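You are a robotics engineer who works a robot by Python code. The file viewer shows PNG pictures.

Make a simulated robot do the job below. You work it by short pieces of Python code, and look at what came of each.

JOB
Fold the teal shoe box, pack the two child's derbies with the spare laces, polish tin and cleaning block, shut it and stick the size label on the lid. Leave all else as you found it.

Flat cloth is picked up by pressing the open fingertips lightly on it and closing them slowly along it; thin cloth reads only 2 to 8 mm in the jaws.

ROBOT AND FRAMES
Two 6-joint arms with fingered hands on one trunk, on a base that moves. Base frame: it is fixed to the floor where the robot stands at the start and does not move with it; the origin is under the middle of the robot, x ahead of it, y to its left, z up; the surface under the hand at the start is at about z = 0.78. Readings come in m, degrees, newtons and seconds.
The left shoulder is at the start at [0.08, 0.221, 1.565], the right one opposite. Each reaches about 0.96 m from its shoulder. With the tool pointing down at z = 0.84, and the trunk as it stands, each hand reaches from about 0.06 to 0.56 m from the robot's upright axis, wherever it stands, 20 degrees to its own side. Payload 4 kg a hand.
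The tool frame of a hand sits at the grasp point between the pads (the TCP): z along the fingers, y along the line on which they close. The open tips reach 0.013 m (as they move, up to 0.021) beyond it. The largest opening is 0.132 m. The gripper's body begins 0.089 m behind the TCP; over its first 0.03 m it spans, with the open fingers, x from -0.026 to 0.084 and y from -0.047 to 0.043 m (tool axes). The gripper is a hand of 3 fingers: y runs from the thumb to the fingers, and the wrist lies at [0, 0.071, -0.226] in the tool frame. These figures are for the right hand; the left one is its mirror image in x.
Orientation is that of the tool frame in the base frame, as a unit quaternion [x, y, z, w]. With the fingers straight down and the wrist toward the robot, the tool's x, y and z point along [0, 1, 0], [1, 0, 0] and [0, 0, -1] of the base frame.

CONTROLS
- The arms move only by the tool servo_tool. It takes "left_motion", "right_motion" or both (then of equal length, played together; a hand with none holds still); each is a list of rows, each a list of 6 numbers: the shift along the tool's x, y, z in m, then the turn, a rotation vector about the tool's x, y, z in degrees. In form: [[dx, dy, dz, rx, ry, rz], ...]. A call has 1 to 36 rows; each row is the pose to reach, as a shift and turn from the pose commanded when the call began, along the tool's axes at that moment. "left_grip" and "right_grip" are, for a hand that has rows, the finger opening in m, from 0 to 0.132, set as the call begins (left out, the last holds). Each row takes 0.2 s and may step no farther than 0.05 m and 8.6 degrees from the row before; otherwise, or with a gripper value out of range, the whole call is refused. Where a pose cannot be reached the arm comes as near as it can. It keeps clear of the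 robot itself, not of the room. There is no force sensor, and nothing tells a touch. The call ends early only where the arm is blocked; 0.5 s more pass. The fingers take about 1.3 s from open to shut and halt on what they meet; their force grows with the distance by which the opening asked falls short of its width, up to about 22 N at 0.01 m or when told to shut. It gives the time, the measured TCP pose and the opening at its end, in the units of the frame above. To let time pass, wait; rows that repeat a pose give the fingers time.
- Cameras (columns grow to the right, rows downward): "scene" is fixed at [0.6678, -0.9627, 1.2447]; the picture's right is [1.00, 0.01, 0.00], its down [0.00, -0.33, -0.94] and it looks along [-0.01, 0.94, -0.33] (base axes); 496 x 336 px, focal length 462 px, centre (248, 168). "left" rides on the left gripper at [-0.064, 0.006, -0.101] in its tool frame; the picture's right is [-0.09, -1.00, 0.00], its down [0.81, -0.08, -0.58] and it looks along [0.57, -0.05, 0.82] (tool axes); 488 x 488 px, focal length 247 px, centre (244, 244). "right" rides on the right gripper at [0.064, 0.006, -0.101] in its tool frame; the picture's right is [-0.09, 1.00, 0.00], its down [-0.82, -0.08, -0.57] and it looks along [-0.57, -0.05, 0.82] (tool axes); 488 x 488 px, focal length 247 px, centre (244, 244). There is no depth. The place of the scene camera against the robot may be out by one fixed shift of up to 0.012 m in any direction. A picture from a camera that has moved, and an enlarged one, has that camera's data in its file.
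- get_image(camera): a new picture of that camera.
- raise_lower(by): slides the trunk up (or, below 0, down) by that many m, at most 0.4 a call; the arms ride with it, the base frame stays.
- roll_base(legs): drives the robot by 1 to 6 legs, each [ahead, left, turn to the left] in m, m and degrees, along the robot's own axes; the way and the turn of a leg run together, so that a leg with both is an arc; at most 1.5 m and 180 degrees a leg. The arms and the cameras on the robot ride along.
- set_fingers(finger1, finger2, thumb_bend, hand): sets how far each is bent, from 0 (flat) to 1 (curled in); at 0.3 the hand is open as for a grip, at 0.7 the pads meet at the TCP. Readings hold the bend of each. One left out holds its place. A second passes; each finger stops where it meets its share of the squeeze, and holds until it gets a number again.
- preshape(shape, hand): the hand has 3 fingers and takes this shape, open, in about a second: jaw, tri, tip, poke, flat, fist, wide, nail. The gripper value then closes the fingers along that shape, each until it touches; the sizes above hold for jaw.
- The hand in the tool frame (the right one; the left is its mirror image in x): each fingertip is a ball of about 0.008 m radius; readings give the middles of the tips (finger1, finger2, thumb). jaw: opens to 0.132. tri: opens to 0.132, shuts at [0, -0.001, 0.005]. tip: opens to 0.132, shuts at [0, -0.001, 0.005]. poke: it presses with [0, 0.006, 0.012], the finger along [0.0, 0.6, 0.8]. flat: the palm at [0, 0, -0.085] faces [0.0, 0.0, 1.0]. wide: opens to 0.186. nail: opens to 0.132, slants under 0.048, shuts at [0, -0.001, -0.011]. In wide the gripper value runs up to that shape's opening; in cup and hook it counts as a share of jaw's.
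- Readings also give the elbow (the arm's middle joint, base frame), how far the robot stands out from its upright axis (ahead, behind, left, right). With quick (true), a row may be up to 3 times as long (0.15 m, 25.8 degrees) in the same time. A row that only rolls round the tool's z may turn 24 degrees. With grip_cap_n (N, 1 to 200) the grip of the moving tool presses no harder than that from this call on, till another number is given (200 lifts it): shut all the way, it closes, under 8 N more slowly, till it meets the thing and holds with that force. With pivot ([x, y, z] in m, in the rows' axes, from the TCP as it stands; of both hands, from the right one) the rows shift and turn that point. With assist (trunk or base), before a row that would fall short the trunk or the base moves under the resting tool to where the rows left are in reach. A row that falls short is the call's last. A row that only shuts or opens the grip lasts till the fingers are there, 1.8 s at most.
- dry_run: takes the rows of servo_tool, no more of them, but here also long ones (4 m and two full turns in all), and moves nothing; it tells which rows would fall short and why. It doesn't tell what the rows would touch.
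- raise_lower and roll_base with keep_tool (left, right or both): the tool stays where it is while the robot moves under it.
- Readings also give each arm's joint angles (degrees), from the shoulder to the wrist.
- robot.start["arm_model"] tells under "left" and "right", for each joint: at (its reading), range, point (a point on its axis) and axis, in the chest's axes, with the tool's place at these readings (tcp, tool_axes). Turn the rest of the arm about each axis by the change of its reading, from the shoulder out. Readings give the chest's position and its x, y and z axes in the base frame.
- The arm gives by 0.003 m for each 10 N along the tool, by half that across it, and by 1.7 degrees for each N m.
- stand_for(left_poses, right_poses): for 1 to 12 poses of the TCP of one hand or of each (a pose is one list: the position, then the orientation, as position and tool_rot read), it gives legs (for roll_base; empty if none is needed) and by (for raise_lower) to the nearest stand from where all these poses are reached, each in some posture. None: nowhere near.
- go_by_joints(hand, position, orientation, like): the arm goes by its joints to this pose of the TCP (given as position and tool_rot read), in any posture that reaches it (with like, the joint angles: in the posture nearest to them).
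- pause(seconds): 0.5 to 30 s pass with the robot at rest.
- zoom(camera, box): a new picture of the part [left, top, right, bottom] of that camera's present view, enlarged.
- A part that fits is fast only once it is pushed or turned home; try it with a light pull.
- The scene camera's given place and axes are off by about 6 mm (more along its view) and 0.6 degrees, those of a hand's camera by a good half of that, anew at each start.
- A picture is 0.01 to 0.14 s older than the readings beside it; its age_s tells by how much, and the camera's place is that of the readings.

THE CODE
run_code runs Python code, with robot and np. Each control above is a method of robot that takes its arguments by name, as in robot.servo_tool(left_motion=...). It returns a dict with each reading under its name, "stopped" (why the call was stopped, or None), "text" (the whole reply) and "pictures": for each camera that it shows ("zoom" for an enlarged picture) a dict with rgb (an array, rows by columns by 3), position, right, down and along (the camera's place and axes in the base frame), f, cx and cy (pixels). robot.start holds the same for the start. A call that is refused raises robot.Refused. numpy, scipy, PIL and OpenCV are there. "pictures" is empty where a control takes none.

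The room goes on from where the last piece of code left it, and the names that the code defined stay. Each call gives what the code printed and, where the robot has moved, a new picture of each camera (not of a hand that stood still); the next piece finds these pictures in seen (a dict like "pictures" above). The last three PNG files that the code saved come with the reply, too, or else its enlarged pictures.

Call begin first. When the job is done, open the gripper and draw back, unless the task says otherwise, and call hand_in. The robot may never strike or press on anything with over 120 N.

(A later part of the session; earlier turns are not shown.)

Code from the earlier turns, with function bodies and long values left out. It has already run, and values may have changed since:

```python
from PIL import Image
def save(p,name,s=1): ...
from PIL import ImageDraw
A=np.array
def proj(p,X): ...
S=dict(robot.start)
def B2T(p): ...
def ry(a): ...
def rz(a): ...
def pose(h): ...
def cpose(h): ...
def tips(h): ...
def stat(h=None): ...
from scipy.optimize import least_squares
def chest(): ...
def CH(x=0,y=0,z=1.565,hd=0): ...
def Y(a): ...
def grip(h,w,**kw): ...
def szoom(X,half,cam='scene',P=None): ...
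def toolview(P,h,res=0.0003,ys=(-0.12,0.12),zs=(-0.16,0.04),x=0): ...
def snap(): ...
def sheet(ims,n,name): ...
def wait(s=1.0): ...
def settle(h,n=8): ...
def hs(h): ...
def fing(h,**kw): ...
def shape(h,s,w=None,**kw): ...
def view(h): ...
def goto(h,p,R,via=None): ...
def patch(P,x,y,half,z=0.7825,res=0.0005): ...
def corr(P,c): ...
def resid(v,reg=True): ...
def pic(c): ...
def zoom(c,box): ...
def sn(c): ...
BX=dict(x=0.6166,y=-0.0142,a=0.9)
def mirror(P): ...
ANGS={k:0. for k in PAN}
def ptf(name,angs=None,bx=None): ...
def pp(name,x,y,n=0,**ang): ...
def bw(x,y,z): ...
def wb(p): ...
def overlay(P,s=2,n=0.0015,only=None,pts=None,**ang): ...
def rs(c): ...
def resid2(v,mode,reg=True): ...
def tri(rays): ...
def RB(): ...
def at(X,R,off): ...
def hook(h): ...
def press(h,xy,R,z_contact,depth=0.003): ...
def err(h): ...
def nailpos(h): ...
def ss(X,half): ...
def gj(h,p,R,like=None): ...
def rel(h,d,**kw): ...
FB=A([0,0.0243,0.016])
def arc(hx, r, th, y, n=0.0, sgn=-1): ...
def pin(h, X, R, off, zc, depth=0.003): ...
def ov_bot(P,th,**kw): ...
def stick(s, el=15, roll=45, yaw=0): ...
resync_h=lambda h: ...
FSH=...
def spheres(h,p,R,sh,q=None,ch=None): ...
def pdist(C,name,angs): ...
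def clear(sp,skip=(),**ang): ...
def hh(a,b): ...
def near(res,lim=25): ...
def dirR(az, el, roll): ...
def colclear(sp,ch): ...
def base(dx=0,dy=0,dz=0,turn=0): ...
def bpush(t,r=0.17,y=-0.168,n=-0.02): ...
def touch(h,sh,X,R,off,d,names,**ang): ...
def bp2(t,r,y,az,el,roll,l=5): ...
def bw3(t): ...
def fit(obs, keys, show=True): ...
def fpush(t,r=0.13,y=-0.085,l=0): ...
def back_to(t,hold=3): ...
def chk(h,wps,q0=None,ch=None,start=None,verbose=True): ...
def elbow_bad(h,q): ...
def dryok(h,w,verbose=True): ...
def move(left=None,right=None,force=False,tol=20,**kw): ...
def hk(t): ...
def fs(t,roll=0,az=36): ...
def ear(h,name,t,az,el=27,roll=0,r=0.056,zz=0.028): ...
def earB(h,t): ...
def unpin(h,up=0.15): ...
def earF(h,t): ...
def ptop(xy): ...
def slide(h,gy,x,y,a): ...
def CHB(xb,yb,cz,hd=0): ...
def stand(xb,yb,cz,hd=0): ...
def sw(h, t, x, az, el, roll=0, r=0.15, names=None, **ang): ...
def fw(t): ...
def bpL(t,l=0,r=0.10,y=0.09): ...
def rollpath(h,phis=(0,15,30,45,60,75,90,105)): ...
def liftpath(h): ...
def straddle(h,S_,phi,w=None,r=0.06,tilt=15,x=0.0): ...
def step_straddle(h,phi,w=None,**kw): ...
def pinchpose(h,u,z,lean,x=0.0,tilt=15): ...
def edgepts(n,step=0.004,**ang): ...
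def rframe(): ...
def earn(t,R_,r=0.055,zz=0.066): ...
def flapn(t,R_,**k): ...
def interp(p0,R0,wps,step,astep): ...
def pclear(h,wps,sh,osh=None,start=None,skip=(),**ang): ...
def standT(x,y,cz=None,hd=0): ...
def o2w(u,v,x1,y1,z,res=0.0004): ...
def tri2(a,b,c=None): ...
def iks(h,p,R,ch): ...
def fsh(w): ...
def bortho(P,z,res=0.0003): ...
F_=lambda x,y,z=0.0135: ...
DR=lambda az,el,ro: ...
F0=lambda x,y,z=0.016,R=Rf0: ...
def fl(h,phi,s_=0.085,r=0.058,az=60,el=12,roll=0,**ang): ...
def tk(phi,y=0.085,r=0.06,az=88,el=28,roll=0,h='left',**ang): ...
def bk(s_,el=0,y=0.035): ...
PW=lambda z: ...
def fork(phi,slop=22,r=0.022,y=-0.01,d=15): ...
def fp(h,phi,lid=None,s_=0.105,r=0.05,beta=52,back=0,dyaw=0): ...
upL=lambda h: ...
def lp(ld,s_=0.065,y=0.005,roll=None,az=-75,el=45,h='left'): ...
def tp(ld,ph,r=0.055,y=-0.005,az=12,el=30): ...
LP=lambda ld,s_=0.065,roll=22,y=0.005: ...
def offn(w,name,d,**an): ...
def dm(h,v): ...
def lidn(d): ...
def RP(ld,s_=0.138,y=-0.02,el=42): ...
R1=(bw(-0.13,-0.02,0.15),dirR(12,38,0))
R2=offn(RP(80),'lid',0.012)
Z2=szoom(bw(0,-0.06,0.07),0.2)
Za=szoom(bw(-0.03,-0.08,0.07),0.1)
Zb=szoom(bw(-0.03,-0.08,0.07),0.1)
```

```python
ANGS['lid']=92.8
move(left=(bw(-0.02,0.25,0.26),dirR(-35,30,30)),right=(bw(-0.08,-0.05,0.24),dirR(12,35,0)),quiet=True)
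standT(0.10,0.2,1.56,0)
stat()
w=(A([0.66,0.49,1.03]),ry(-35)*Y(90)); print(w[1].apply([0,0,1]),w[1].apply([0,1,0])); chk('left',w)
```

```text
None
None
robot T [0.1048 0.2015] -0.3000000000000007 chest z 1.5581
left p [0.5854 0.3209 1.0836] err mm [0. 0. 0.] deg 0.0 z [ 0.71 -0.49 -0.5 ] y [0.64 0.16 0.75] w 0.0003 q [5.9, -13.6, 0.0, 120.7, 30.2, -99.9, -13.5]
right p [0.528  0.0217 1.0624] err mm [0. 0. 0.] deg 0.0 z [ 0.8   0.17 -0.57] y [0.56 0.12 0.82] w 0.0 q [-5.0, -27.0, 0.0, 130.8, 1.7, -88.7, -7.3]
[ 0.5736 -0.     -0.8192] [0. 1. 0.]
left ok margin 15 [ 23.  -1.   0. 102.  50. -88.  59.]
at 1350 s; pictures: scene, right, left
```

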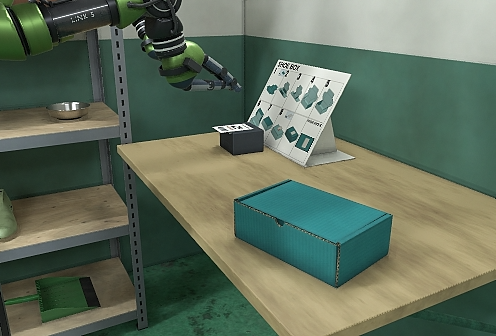

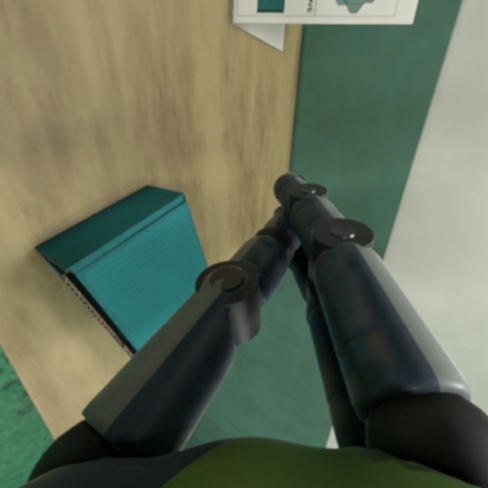

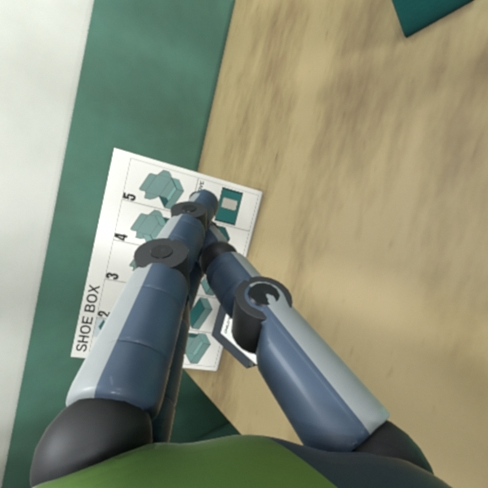

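```python
shape('left','jaw',0.12)
move(left=(A([0.70,0.47,1.0]),ry(-35)*Y(90))); print(S['left_elbow'],B2T(A(S['left_elbow'])))
La=pic('left'); save(La,'a.png',2)
move(left=(A([0.64,0.42,0.98]),ry(-55)*Y(90)))
Lb=pic('left'); save(Lb,'b.png',2)
Zs=szoom(A([0.76,0.49,0.83]),0.12); save(Zs,'c.png',2)
```

```text
left [[-0.0123, 0.0671, 0.0069], [0.012, 0.0669, 0.0063], [-0.0002, -0.0688, 0.0038]] [0.34, 0.34, 0.34] 0.12
left p [0.7022 0.4699 0.9973] err mm [ 2.2 -0.1 -2.7] deg 0.2 z [ 0.57  0.   -0.82] y [-0.  1.  0.] w 0.12 q [17.5, 3.5, 0.0, 92.4, 48.8, -80.5, 58.1]
[0.1562, 0.2251, 1.1861] [0.2429 0.4387 1.1861]
left p [0.6383 0.4185 0.9819] err mm [-1.7 -1.5  1.9] deg 0.3 z [ 0.82 -0.   -0.57] y [ 0.  1. -0.] w 0.12 q [14.9, -14.8, 0.0, 98.6, 63.9, -60.6, 32.0]
at 1360 s; pictures: scene, left, a.png, b.png, c.png
```

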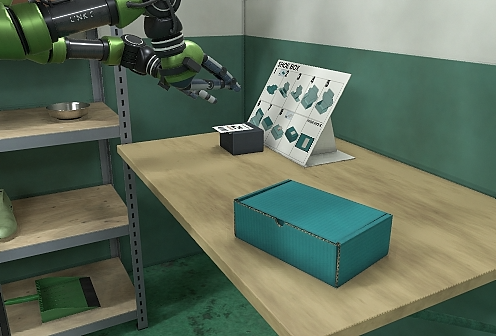

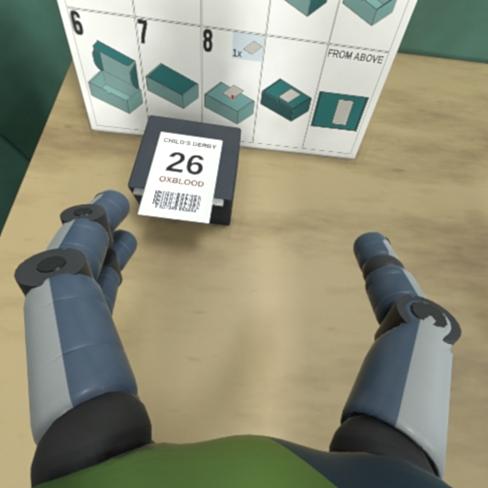

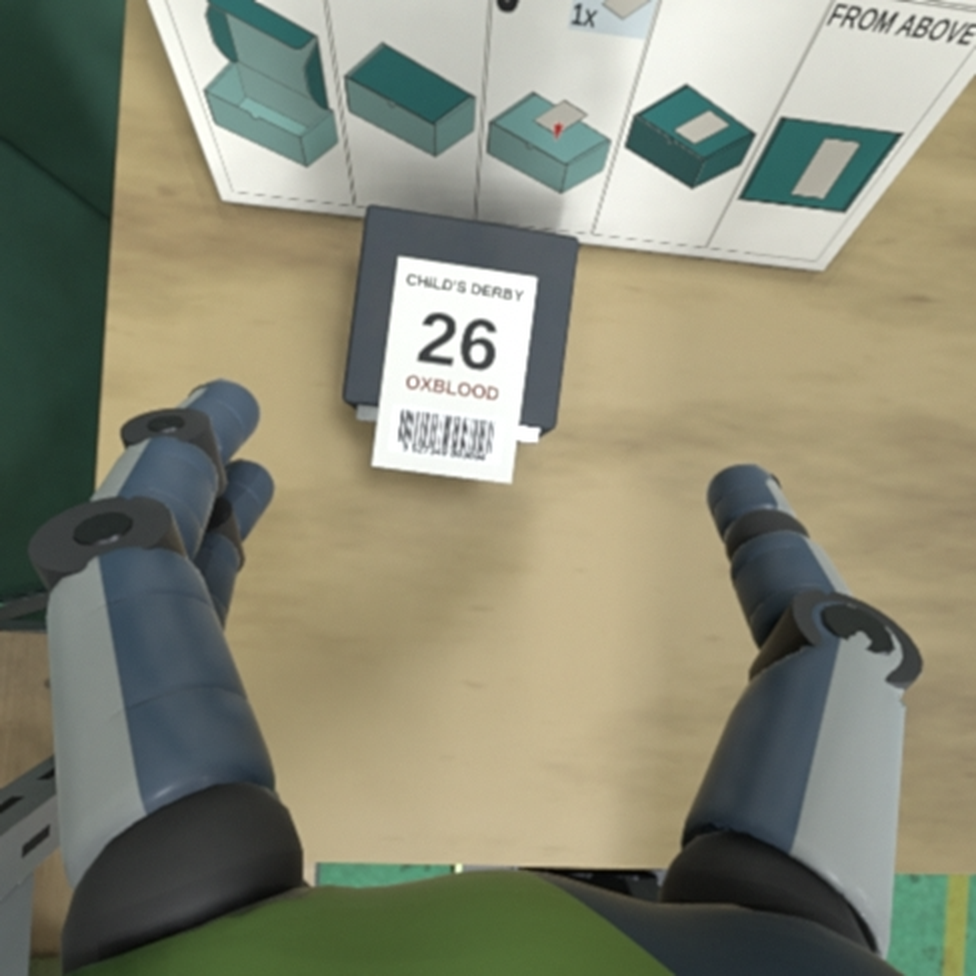

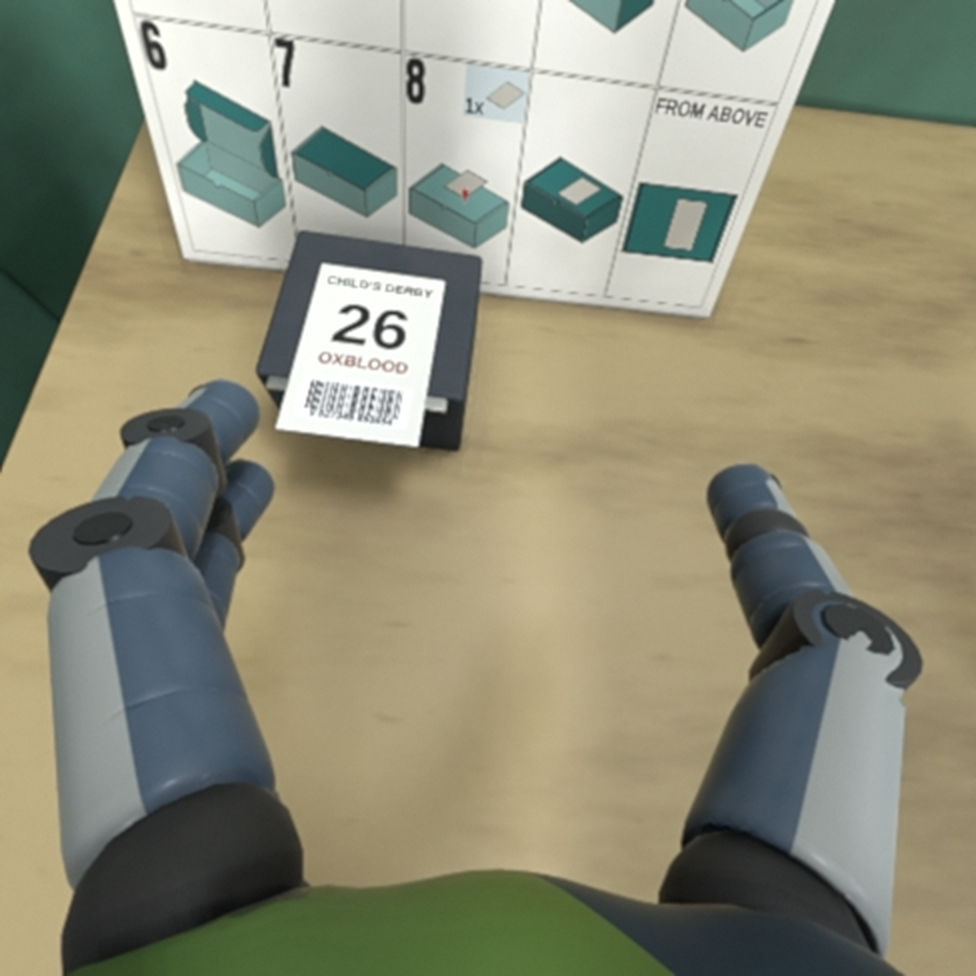

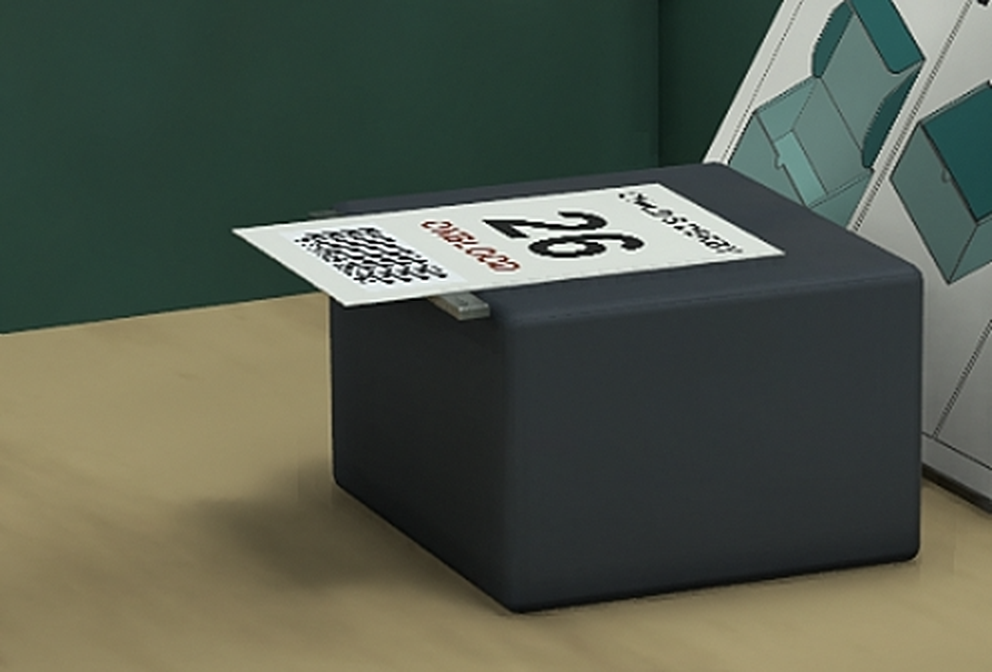

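```python
cs={'FL':[(372,465),(276,429),(232,231)],'FR':[(512,483),(419,445),(343,306)],'BR':[(537,276),(446,280),(785,254)],'BL':[(398,256),(320,264),(657,183)]}
def tri3(obs):
    def f(X): return np.concatenate([(proj(P,X)-A(uv)/2)*((X-P['position'])@P['along'])/P['f']*1000*w for P,uv,w in obs])
    s=least_squares(f,[0.75,0.49,0.85]); return s.x,np.round(s.fun,1)
LC={}
for k,(a,b,c) in cs.items():
    X,r=tri3([(La,a,1),(Lb,b,1),(Zs,c,1)]); X2,r2=tri3([(La,a,1),(Lb,b,1)]); LC[k]=X; print(k,X.round(4),r,X2.round(4))
print('w',np.linalg.norm(LC['FL']-LC['FR']),np.linalg.norm(LC['BL']-LC['BR']),'l',np.linalg.norm(LC['FL']-LC['BL']),np.linalg.norm(LC['FR']-LC['BR']))
print('bar R front',tri3([(La,(538,442),1),(Lb,(445,412),1),(Zs,(461,316),1)]))
Zd=zoom('left',[200,50,380,140]); save(Zd,'a.png',2)
Zd2=zoom('left',[300,75,380,145]); save(Zd2,'b.png',2)
```

```text
FL [0.7077 0.5266 0.856 ] [-0.9  2.  -0.4  0.7  2.9 -0.2] [0.7095 0.5267 0.8542]
FR [0.7044 0.4504 0.8565] [-0.9  1.8 -0.5  1.4  3.4 -0.8] [0.7062 0.4498 0.8564]
BR [0.8182 0.4455 0.8575] [-0.4  1.8 -0.8  0.7  2.6 -1.4] [0.8209 0.445  0.8557]
BL [0.8211 0.5219 0.8573] [-1.1  1.7  0.2  0.2  2.  -0.9] [0.8232 0.522  0.8558]
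w 0.07628666224125957 0.0765049041396694 l 0.11351470372336446 0.11391939299658202
bar R front (array([0.7282, 0.4378, 0.8541]), array([-1.1,  1.8, -0. ,  0.6,  2.6, -0.7]))
at 1360 s; pictures: a.png, b.png
```

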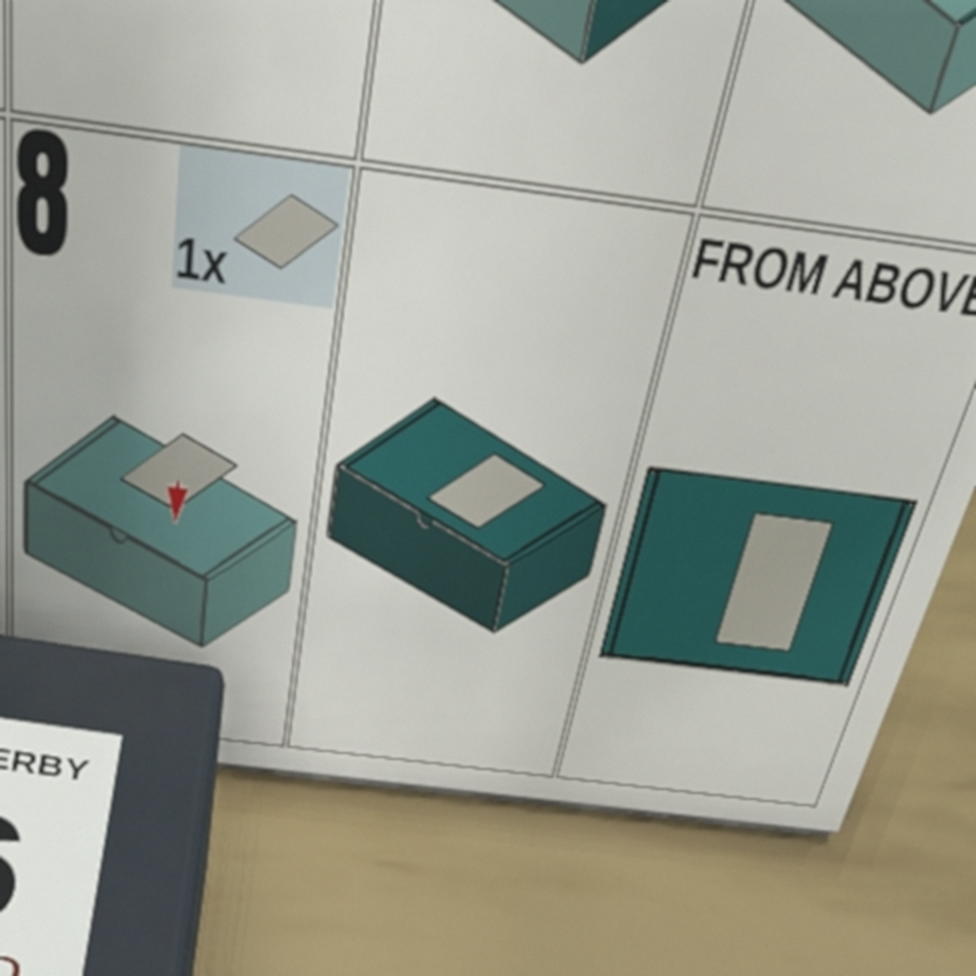

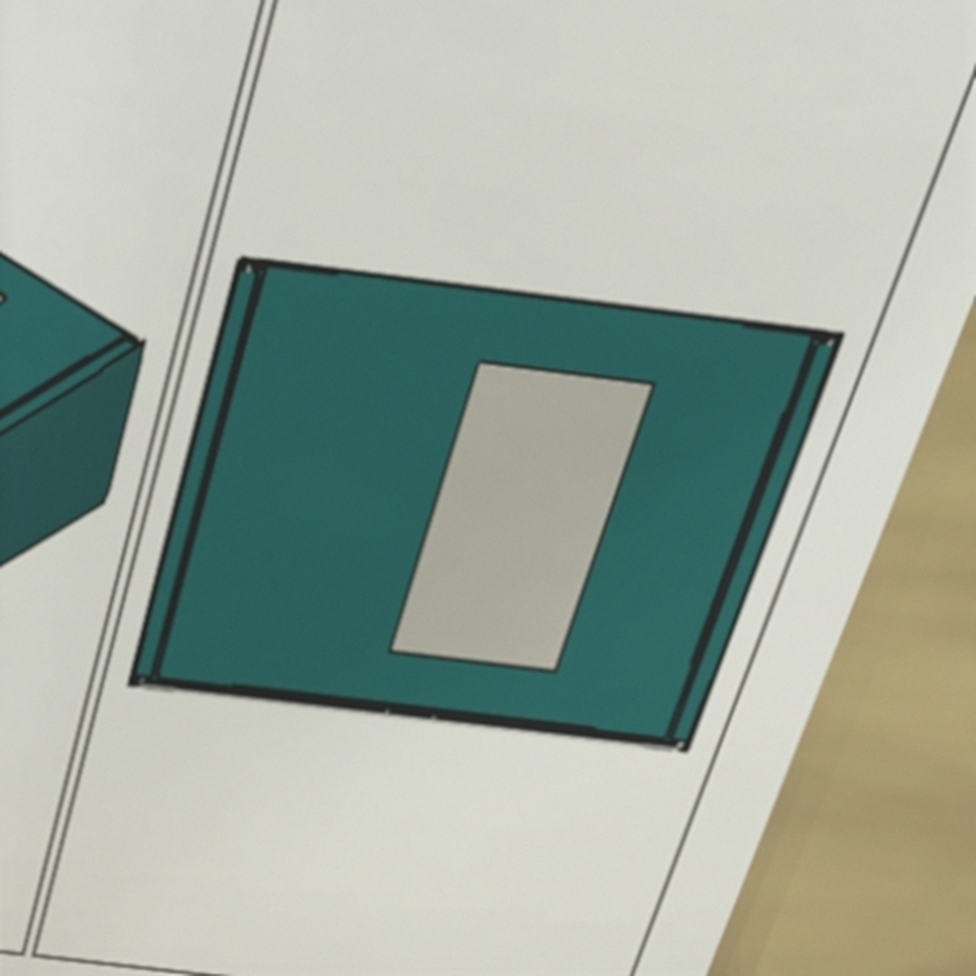

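```python
import cv2
H_=cv2.getPerspectiveTransform(np.float32([(241,259),(841,335),(686,749),(132,683)]),np.float32([(0.083,0.1285),(0.083,-0.1285),(-0.083,-0.1285),(-0.083,0.1285)]))
q=cv2.perspectiveTransform(np.float32([[(480,361),(655,383),(555,671),(390,651)]]),H_)[0]; print(q.round(4),q.mean(0).round(4))
print(FSH)
```

```text
[[ 0.0575  0.0177]
 [ 0.0575 -0.0584]
 [-0.0574 -0.0577]
 [-0.0573  0.018 ]] [ 0.0001 -0.0201]
{'flat': ([(0.03, -0.093), (0.031, -0.042), (0.027, -0.008), (0.0245, 0.016)], [(-0.03, -0.092), (-0.002, -0.048), (0.022, 0.002)]), 'open': ([(0.03, -0.093), (0.062, -0.0525), (0.074, -0.019), (0.074, 0.005)], [(-0.03, -0.092), (-0.06, -0.051), (-0.075, 0.004)]), 'hook': ([(0.03, -0.093), (0.065, -0.056), (0.052, -0.022), (0.03, -0.011)], [(-0.03, -0.092), (-0.068, -0.058), (-0.104, -0.015)]), 'shut': ([(0.03, -0.093), (0.03, -0.043), (0.018, -0.012), (0.004, 0.004)], [(-0.03, -0.092), (-0.037, -0.042), (-0.005, 0.003)]), 'half': ([(0.03, -0.093), (0.053, -0.048), (0.05, -0.015), (0.038, 0.005)], [(-0.03, -0.092), (-0.056, -0.048), (-0.039, 0.004)]), 'wide': ([(0.03, -0.093), (0.064, -0.056), (0.087, -0.031), (0.103, -0.013)], [(-0.03, -0.092), (-0.068, -0.058), (-0.104, -0.015)])}
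at 1360 s; pictures: none, as the robot has not moved
```

```python
LF=A([0.708,0.4883,0.8555]); LY=-2.4; LD=rz(LY).apply([1,0,0])
Rg=DR(LY,0,0)
G=lambda d,dz=0:at(LF+LD*d+A([0,0,dz]),Rg,A([0,0,0.004]))
for st in[(0.0,0.25,1.45),(0.05,0.25,1.45),(0.0,0.25,1.40),(0.05,0.25,1.52),(-0.05,0.25,1.42)]:
    print(st,iks('left',*G(0.011),CH(*st,0)),iks('left',*G(-0.13,0.03),CH(*st,0)))
```

```text
(0.0, 0.25, 1.45) [([4, 11, 0, 56, 15, -19, -18], 54, '')] [([7, -13, 0, 89, 16, -27, -21], 52, ''), ([7, -13, 0, 89, -164, 27, 160], 0, '')]
(0.05, 0.25, 1.45) [([4, 3, 0, 68, 15, -21, -18], 65, '')] [([9, -20, 0, 94, 20, -26, -25], 45, ''), ([9, -20, 0, 95, -161, 26, 155], 3, '')]
(0.0, 0.25, 1.4) [([4, 7, 0, 70, 10, -29, -13], 68, '')] [([7, -15, 0, 99, 13, -35, -16], 47, '')]
(0.05, 0.25, 1.52) [([4, 11, 0, 42, 55, -6, -59], 39, ''), ([4, 12, 0, 42, -123, 6, 119], 39, '')] [([9, -15, 0, 77, 34, -15, -40], 50, ''), ([9, -15, 0, 77, -146, 15, 140], 17, '')]
(-0.05, 0.25, 1.42) [([3, 18, 0, 52, 13, -21, -16], 49, '')] [([6, -7, 0, 89, 12, -32, -16], 58, '')]
at 1360 s; pictures: none, as the robot has not moved
```

```python
standT(0.02,0.24,None,0)
move(left=(A([0.60,0.47,0.99]),DR(0,15,45)),lg=0.04,quiet=True)
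move(left=(A([0.60,0.49,1.0]),DR(LY,0,0)),quiet=True)
standT(0.02,0.24,1.45,0)
print(pose('right')[0],pose('left')[0])
move(left=G(-0.04),step=0.02,lg=0.03)
Pl=pic('left')
def showlab(P,name,pts,s=2):
    im=Image.fromarray(P['rgb']); im=im.resize((im.width*s,im.height*s),Image.BICUBIC); d=ImageDraw.Draw(im,'RGBA')
    uv=proj(P,A(pts))*s; d.line([tuple(u) for u in uv]+[tuple(uv[0])],fill=(255,60,60,220),width=1)
    if name: im.save(name)
    return im
LN=A([-LD[1],LD[0],0]); LQ=[LF+LN*0.038,LF-LN*0.038,LF-LN*0.038+LD*0.114,LF+LN*0.038+LD*0.114]
showlab(Pl,'a.png',LQ); showlab(szoom(A([0.71,0.49,0.85]),0.1),'b.png',LQ)
```

```text
None
robot T [0.0189 0.2379] -0.5999999999999979 chest z 1.5578
None
robot T [0.019  0.2379] -0.5999999999999979 chest z 1.4492
[0.4446 0.0648 0.9563] [0.5994 0.4919 0.8919]
left p [0.6676 0.4881 0.8543] err mm [ 3.5 -2.1 -1.2] deg 0.3 z [ 1.   -0.04 -0.  ] y [ 0. -0.  1.] w 0.0296 q [6.7, -0.8, 0.0, 71.5, 17.9, -22.0, -22.4]
at 1370 s; pictures: scene, right, left, a.png, b.png
```

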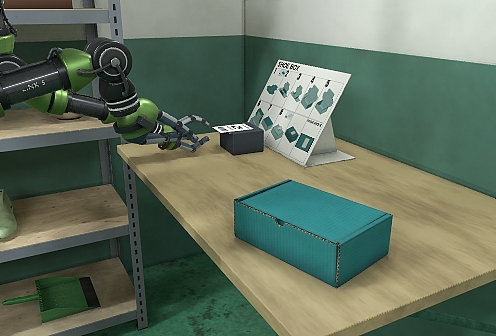

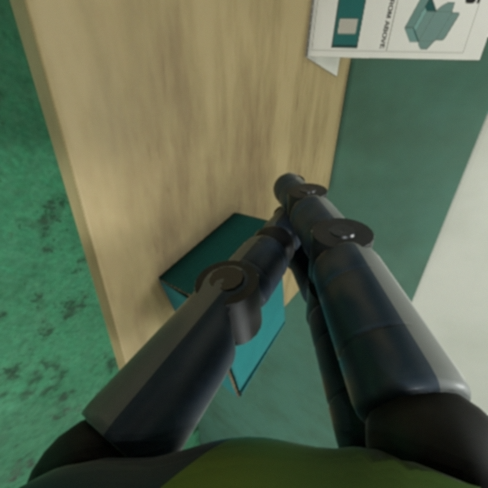

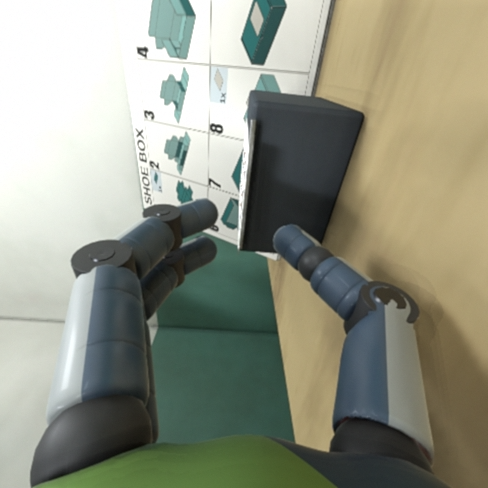

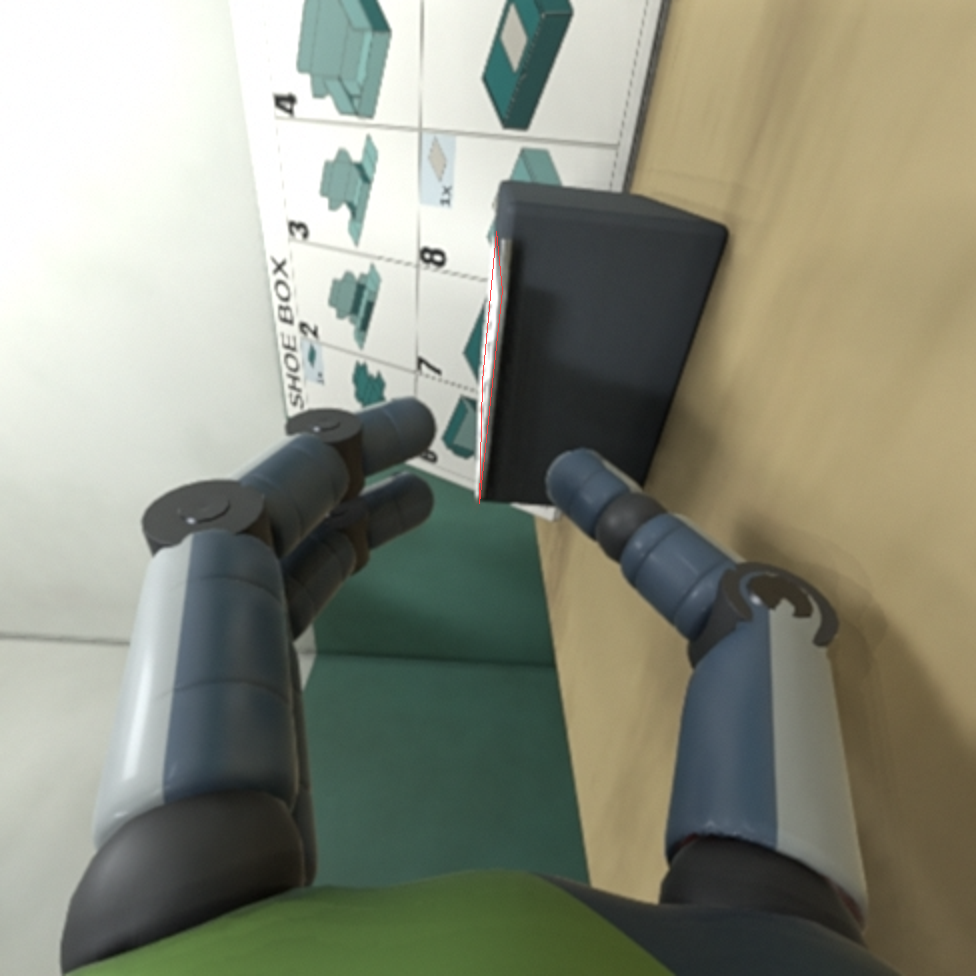

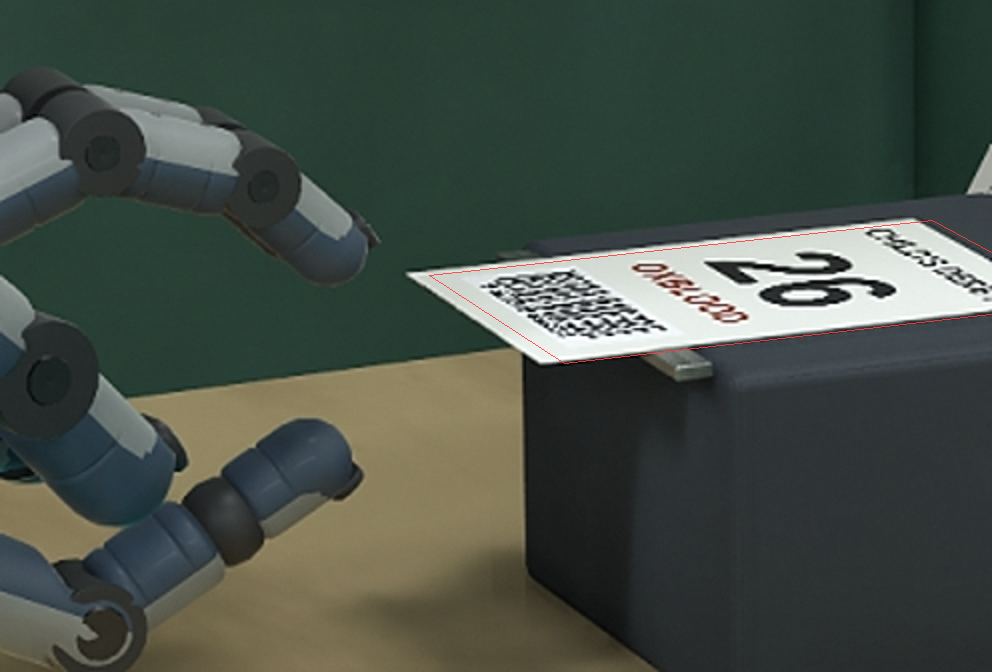

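```python
move(left=G(0.0,0.0005),step=0.01,quiet=True); move(left=G(0.008,0.0005),track=True,step=0.003)
Pl=pic('left'); Zs=szoom(A([0.715,0.49,0.855]),0.06)
im=showlab(Zs,None,LQ); d=ImageDraw.Draw(im)
for t in tips('left'):
    u,v=proj(Zs,t)*2; r=0.008*Zs['f']/((t-Zs['position'])@Zs['along'])*2; d.ellipse([u-r,v-r,u+r,v+r],outline=(255,255,0))
im.save('b.png'); showlab(zoom('left',[150,130,350,330]),'a.png',LQ); print(tips('left'))
```

```text
left p [0.7085 0.4859 0.8567] err mm [-3.5 -2.3  0.7] deg 0.5 z [ 1.   -0.05  0.  ] y [-0.  0.  1.] w 0.0298 q [6.2, 6.2, 0.0, 63.4, 19.6, -20.7, -24.0]
[[0.7131 0.4733 0.8793]
 [0.7152 0.4973 0.8797]
 [0.7127 0.4859 0.8329]]
at 1372 s; pictures: scene, left, b.png, a.png
```

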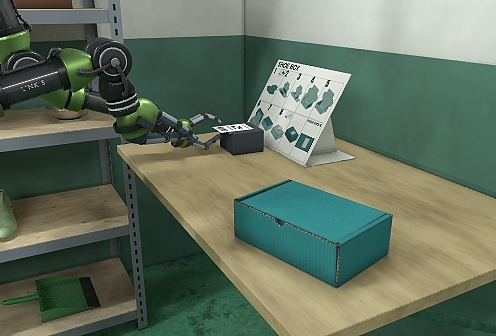

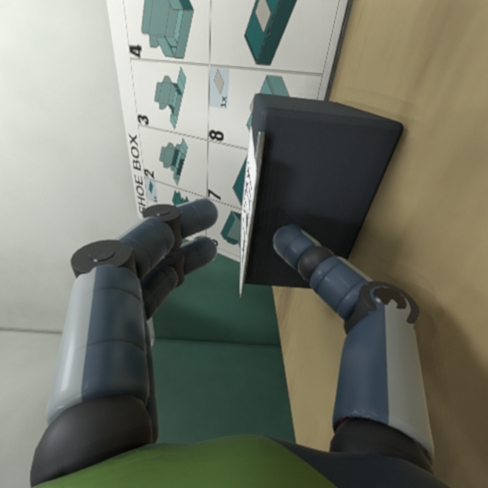

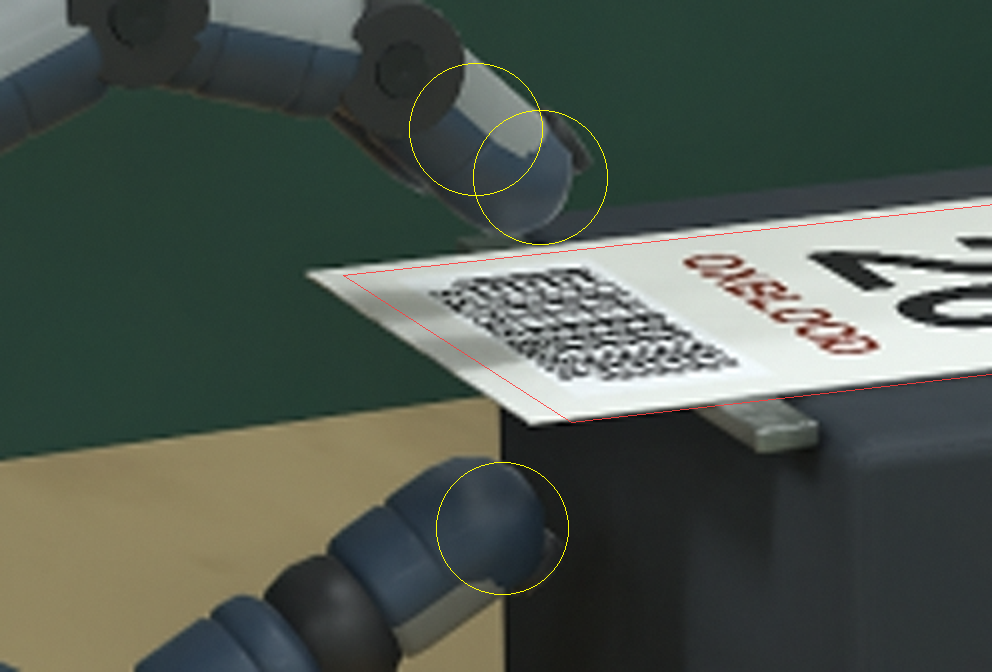

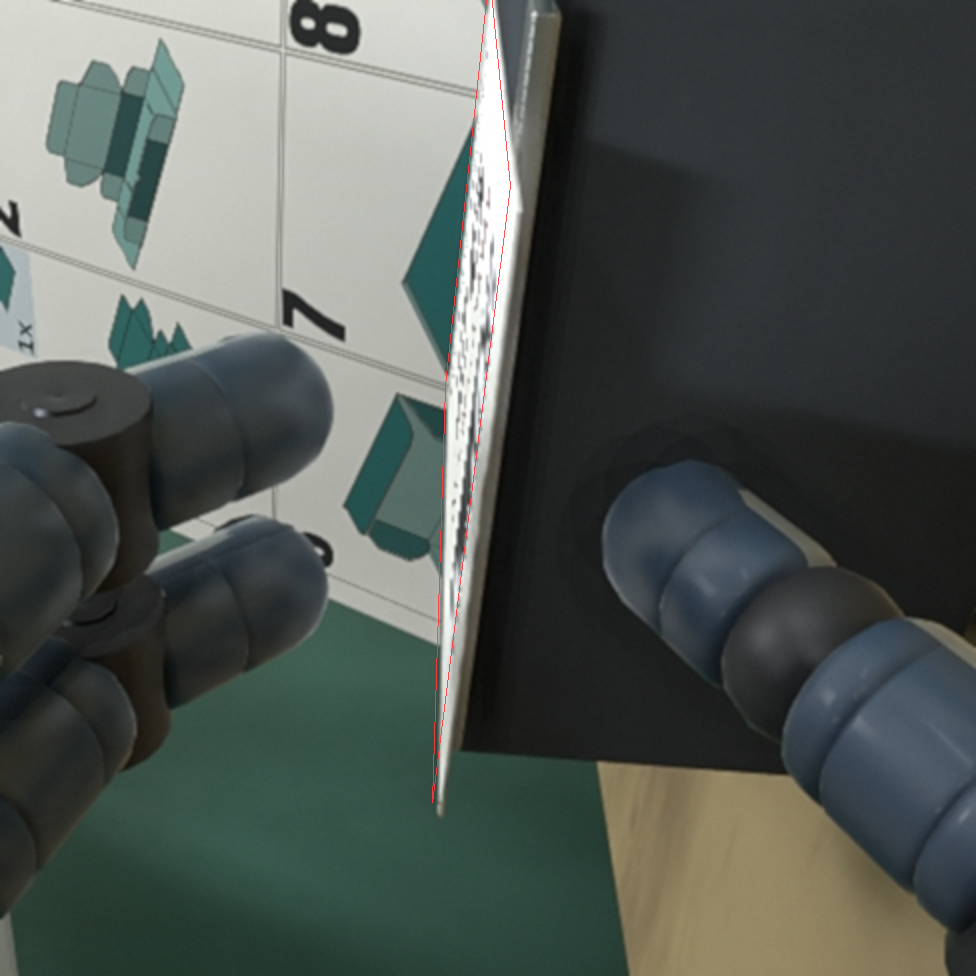

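```python
p,R=cpose('left'); move(left=(p+A([0.0045,0.002,-0.0008]),R),track=True,step=0.002); print(tips('left'))
move(left=cpose('left'),track=True,lg=0.012,quiet=True); print(tips('left'))
move(left=cpose('left'),track=True,lg=0.0,grip_cap_n=15,quiet=True); wait(1); print(tips('left')); stat('left')
Zs=szoom(A([0.75,0.49,0.85]),0.1); showlab(Zs,'b.png',LQ); showlab(zoom('left',[150,100,380,330]),'a.png',LQ)
```

```text
left p [0.7135 0.4916 0.8578] err mm [-3.   1.5  2.6] deg 0.5 z [ 1.   -0.05  0.  ] y [-0.  0.  1.] w 0.0298 q [6.6, 6.9, 0.0, 62.7, 20.4, -20.7, -24.9]
[[0.7181 0.479  0.8804]
 [0.7201 0.5031 0.8808]
 [0.7177 0.4917 0.834 ]]
[[0.7187 0.4793 0.8717]
 [0.7187 0.5029 0.8723]
 [0.7169 0.491  0.8429]]
[[0.718  0.4782 0.8626]
 [0.7192 0.5033 0.863 ]
 [0.7176 0.4913 0.8512]]
left p [0.7136 0.4914 0.8577] err mm [-2.9  1.2  2.5] deg 0.5 z [ 1.   -0.05  0.01] y [-0.01  0.    1.  ] w 0.0002 q [6.6, 6.9, 0.0, 62.6, 20.4, -20.7, -24.9]
at 1376 s; pictures: scene, left, b.png, a.png
```

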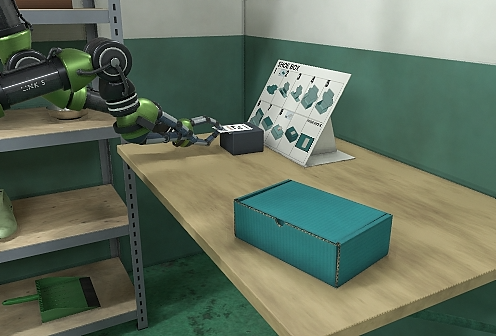

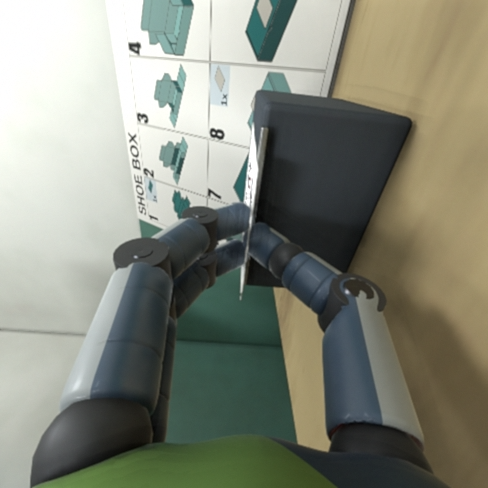

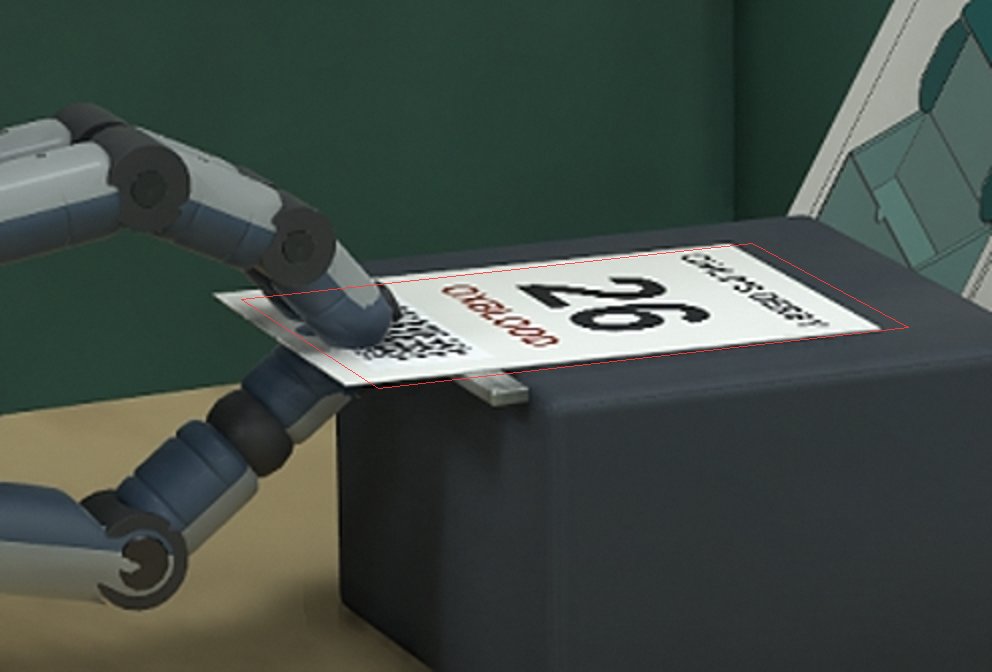

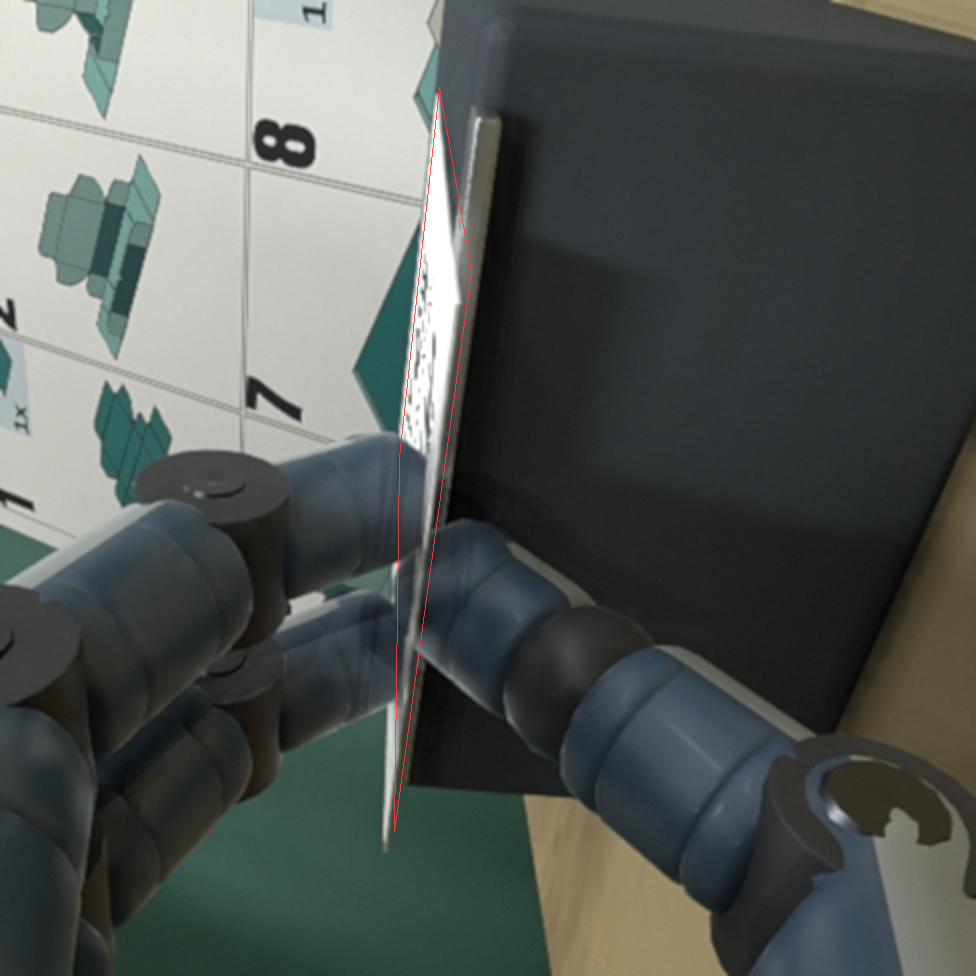

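```python
p,R=cpose('left'); move(left=(p+A([-0.008,0,0.008]),R),track=True,step=0.002)
Zs=szoom(A([0.75,0.49,0.85]),0.1); showlab(Zs,'a.png',LQ)
p,R=cpose('left'); move(left=(p+A([-0.012,0,0.015]),R),track=True,step=0.003)
Zs=szoom(A([0.75,0.49,0.85]),0.1); showlab(Zs,'b.png',LQ)
```

```text
left p [0.7065 0.4911 0.8647] err mm [-2.   1.   1.5] deg 0.5 z [ 1.   -0.05  0.  ] y [-0.  0.  1.] w 0.0002 q [6.8, 5.1, 0.0, 66.3, 19.3, -22.5, -23.8]
left p [0.6939 0.4901 0.8789] err mm [-2.6  0.   0.7] deg 0.5 z [ 1.   -0.05  0.01] y [-0.01  0.    1.  ] w 0.0002 q [6.9, 2.1, 0.0, 72.4, 17.2, -25.6, -21.6]
at 1379 s; pictures: scene, left, a.png, b.png
```

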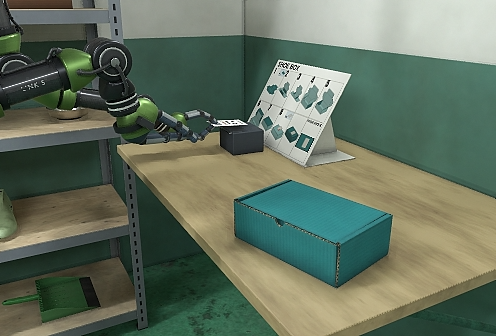

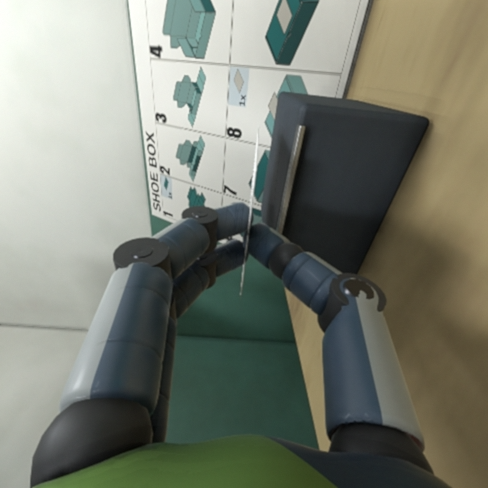

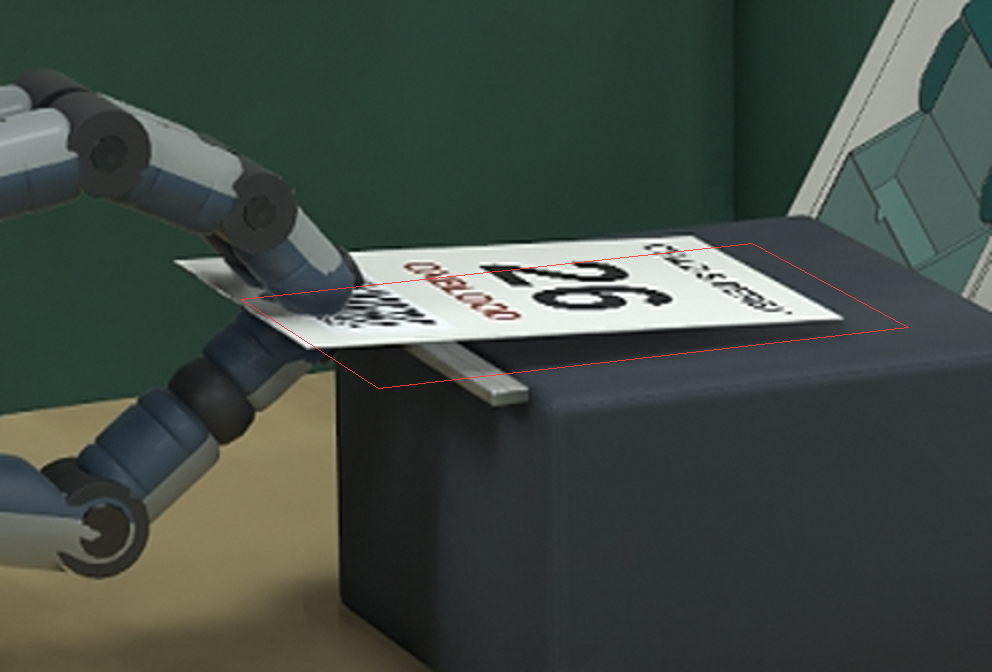

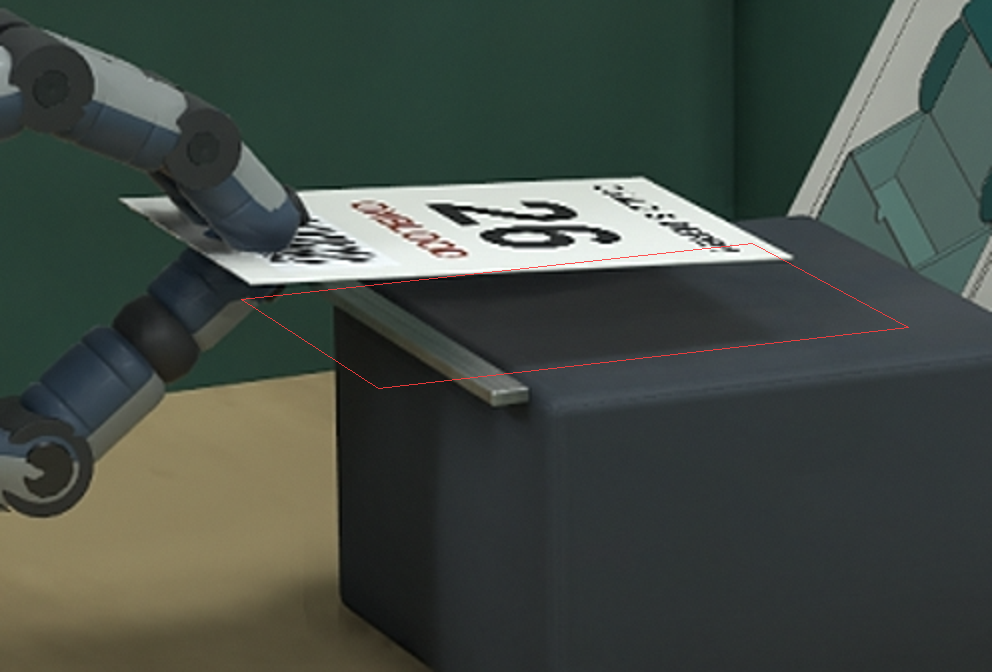

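```python
move(left=(A([0.62,0.48,0.99]),DR(0,10,0)),step=0.02,astep=4)
def RPress(x,y,z=0.0865,el=45,az=80): return at(bw(x,y,z+0.008),dirR(az,el,0),FB)
for st in[(-0.56,-0.1,1.5),(-0.56,-0.05,1.5),(-0.53,-0.1,1.5),(-0.58,-0.1,1.47),(-0.53,-0.05,1.52),(-0.53,0.0,1.52)]:
    ch=CHB(*st)
    print(st,iks('left',bw(-0.04,-0.02,0.122),dirR(0,18,0),ch)[:1],iks('left',bw(-0.1,-0.02,0.13),dirR(0,18,0),ch)[:1],iks('right',*RPress(0.04,-0.02),ch)[:1])
```

```text
left p [0.6205 0.4816 0.9908] err mm [0.5 1.6 0.8] deg 0.4 z [ 0.98 -0.   -0.18] y [0.18 0.   0.98] w 0.0002 q [4.5, -10.5, 0.0, 111.4, 3.3, -61.4, -4.7]
(-0.56, -0.1, 1.5) [([-29, -13, 0, 94, -18, -54, 36], 52, '')] [([-36, -21, 0, 102, -22, -57, 45], 45, '')] [([-18, 26, 0, 53, 4, -77, -62], 38, '')]
(-0.56, -0.05, 1.5) [([-37, -9, 0, 91, -22, -58, 45], 56, '')] [([-45, -16, 0, 98, -25, -61, 53], 48, '')] [([-13, 23, 0, 58, 5, -79, -68], 36, '')]
(-0.53, -0.1, 1.5) [([-32, -17, 0, 98, -20, -55, 40], 49, '')] [([-41, -24, 0, 104, -24, -57, 50], 41, '')] [([-20, 20, 0, 62, 4, -80, -61], 35, '')]
(-0.58, -0.1, 1.47) [([-27, -11, 0, 98, -16, -59, 32], 48, '')] [([-34, -19, 0, 106, -20, -61, 39], 41, '')] [([-18, 28, 0, 55, 4, -81, -63], 34, '')]
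(-0.53, -0.05, 1.52) [([-41, -11, 0, 90, -25, -56, 51], 54, '')] [([-50, -18, 0, 96, -28, -60, 60], 48, '')] [([-14, 18, 0, 61, 5, -78, -67], 37, '')]
(-0.53, 0.0, 1.52) [([-47, -6, 0, 85, -27, -59, 58], 56, '')] [([-56, -12, 0, 92, -29, -64, 66], 50, '')] [([-8, 16, 0, 64, 5, -79, -73], 35, '')]
at 1381 s; pictures: scene, left
```

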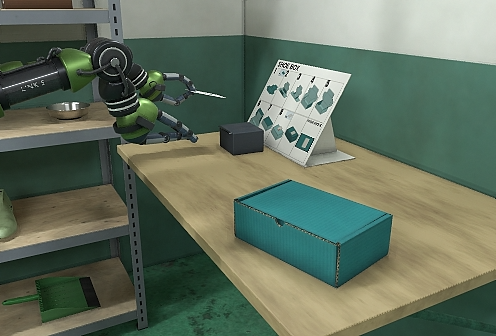

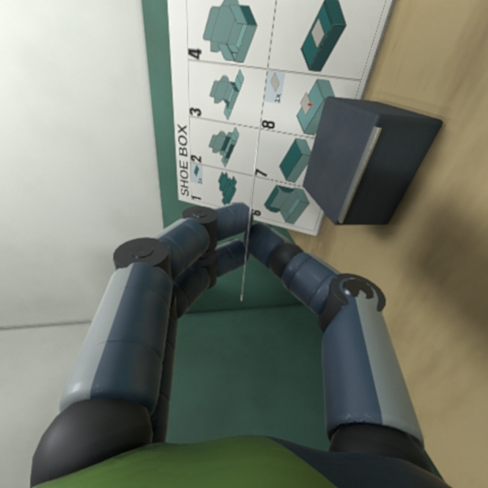

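```python
p=bw(-0.54,0.0,0); print(p)
standT(0.02,p[1],1.52,0)
standT(p[0],p[1],None,BX['a'])
print(wb(pose('left')[0]),wb(pose('right')[0])); stat()
```

```text
[ 0.103 -0.321  0.78 ]
None
None
robot T [ 0.0187 -0.332 ] -0.6999999999999993 chest z 1.5167
None
robot T [ 0.1015 -0.3198] 16.900000000000002 chest z 1.5184
[0.0586 0.2471 0.2822] [-0.1151 -0.1701  0.2446]
left p [0.6058 0.0871 1.0622] err mm [0. 0. 0.] deg 0.0 z [ 0.94  0.28 -0.18] y [0.17 0.05 0.98] w 0.0002 q [4.4, -10.6, 0.0, 111.9, 3.2, -61.6, -4.7]
right p [ 0.5588 -0.3623  1.0246] err mm [0. 0. 0.] deg 0.0 z [ 0.72  0.4  -0.57] y [0.5  0.28 0.82] w 0.0 q [-5.1, -27.0, 0.0, 131.1, 1.7, -89.0, -7.2]
at 1389 s; pictures: scene, right, left
```

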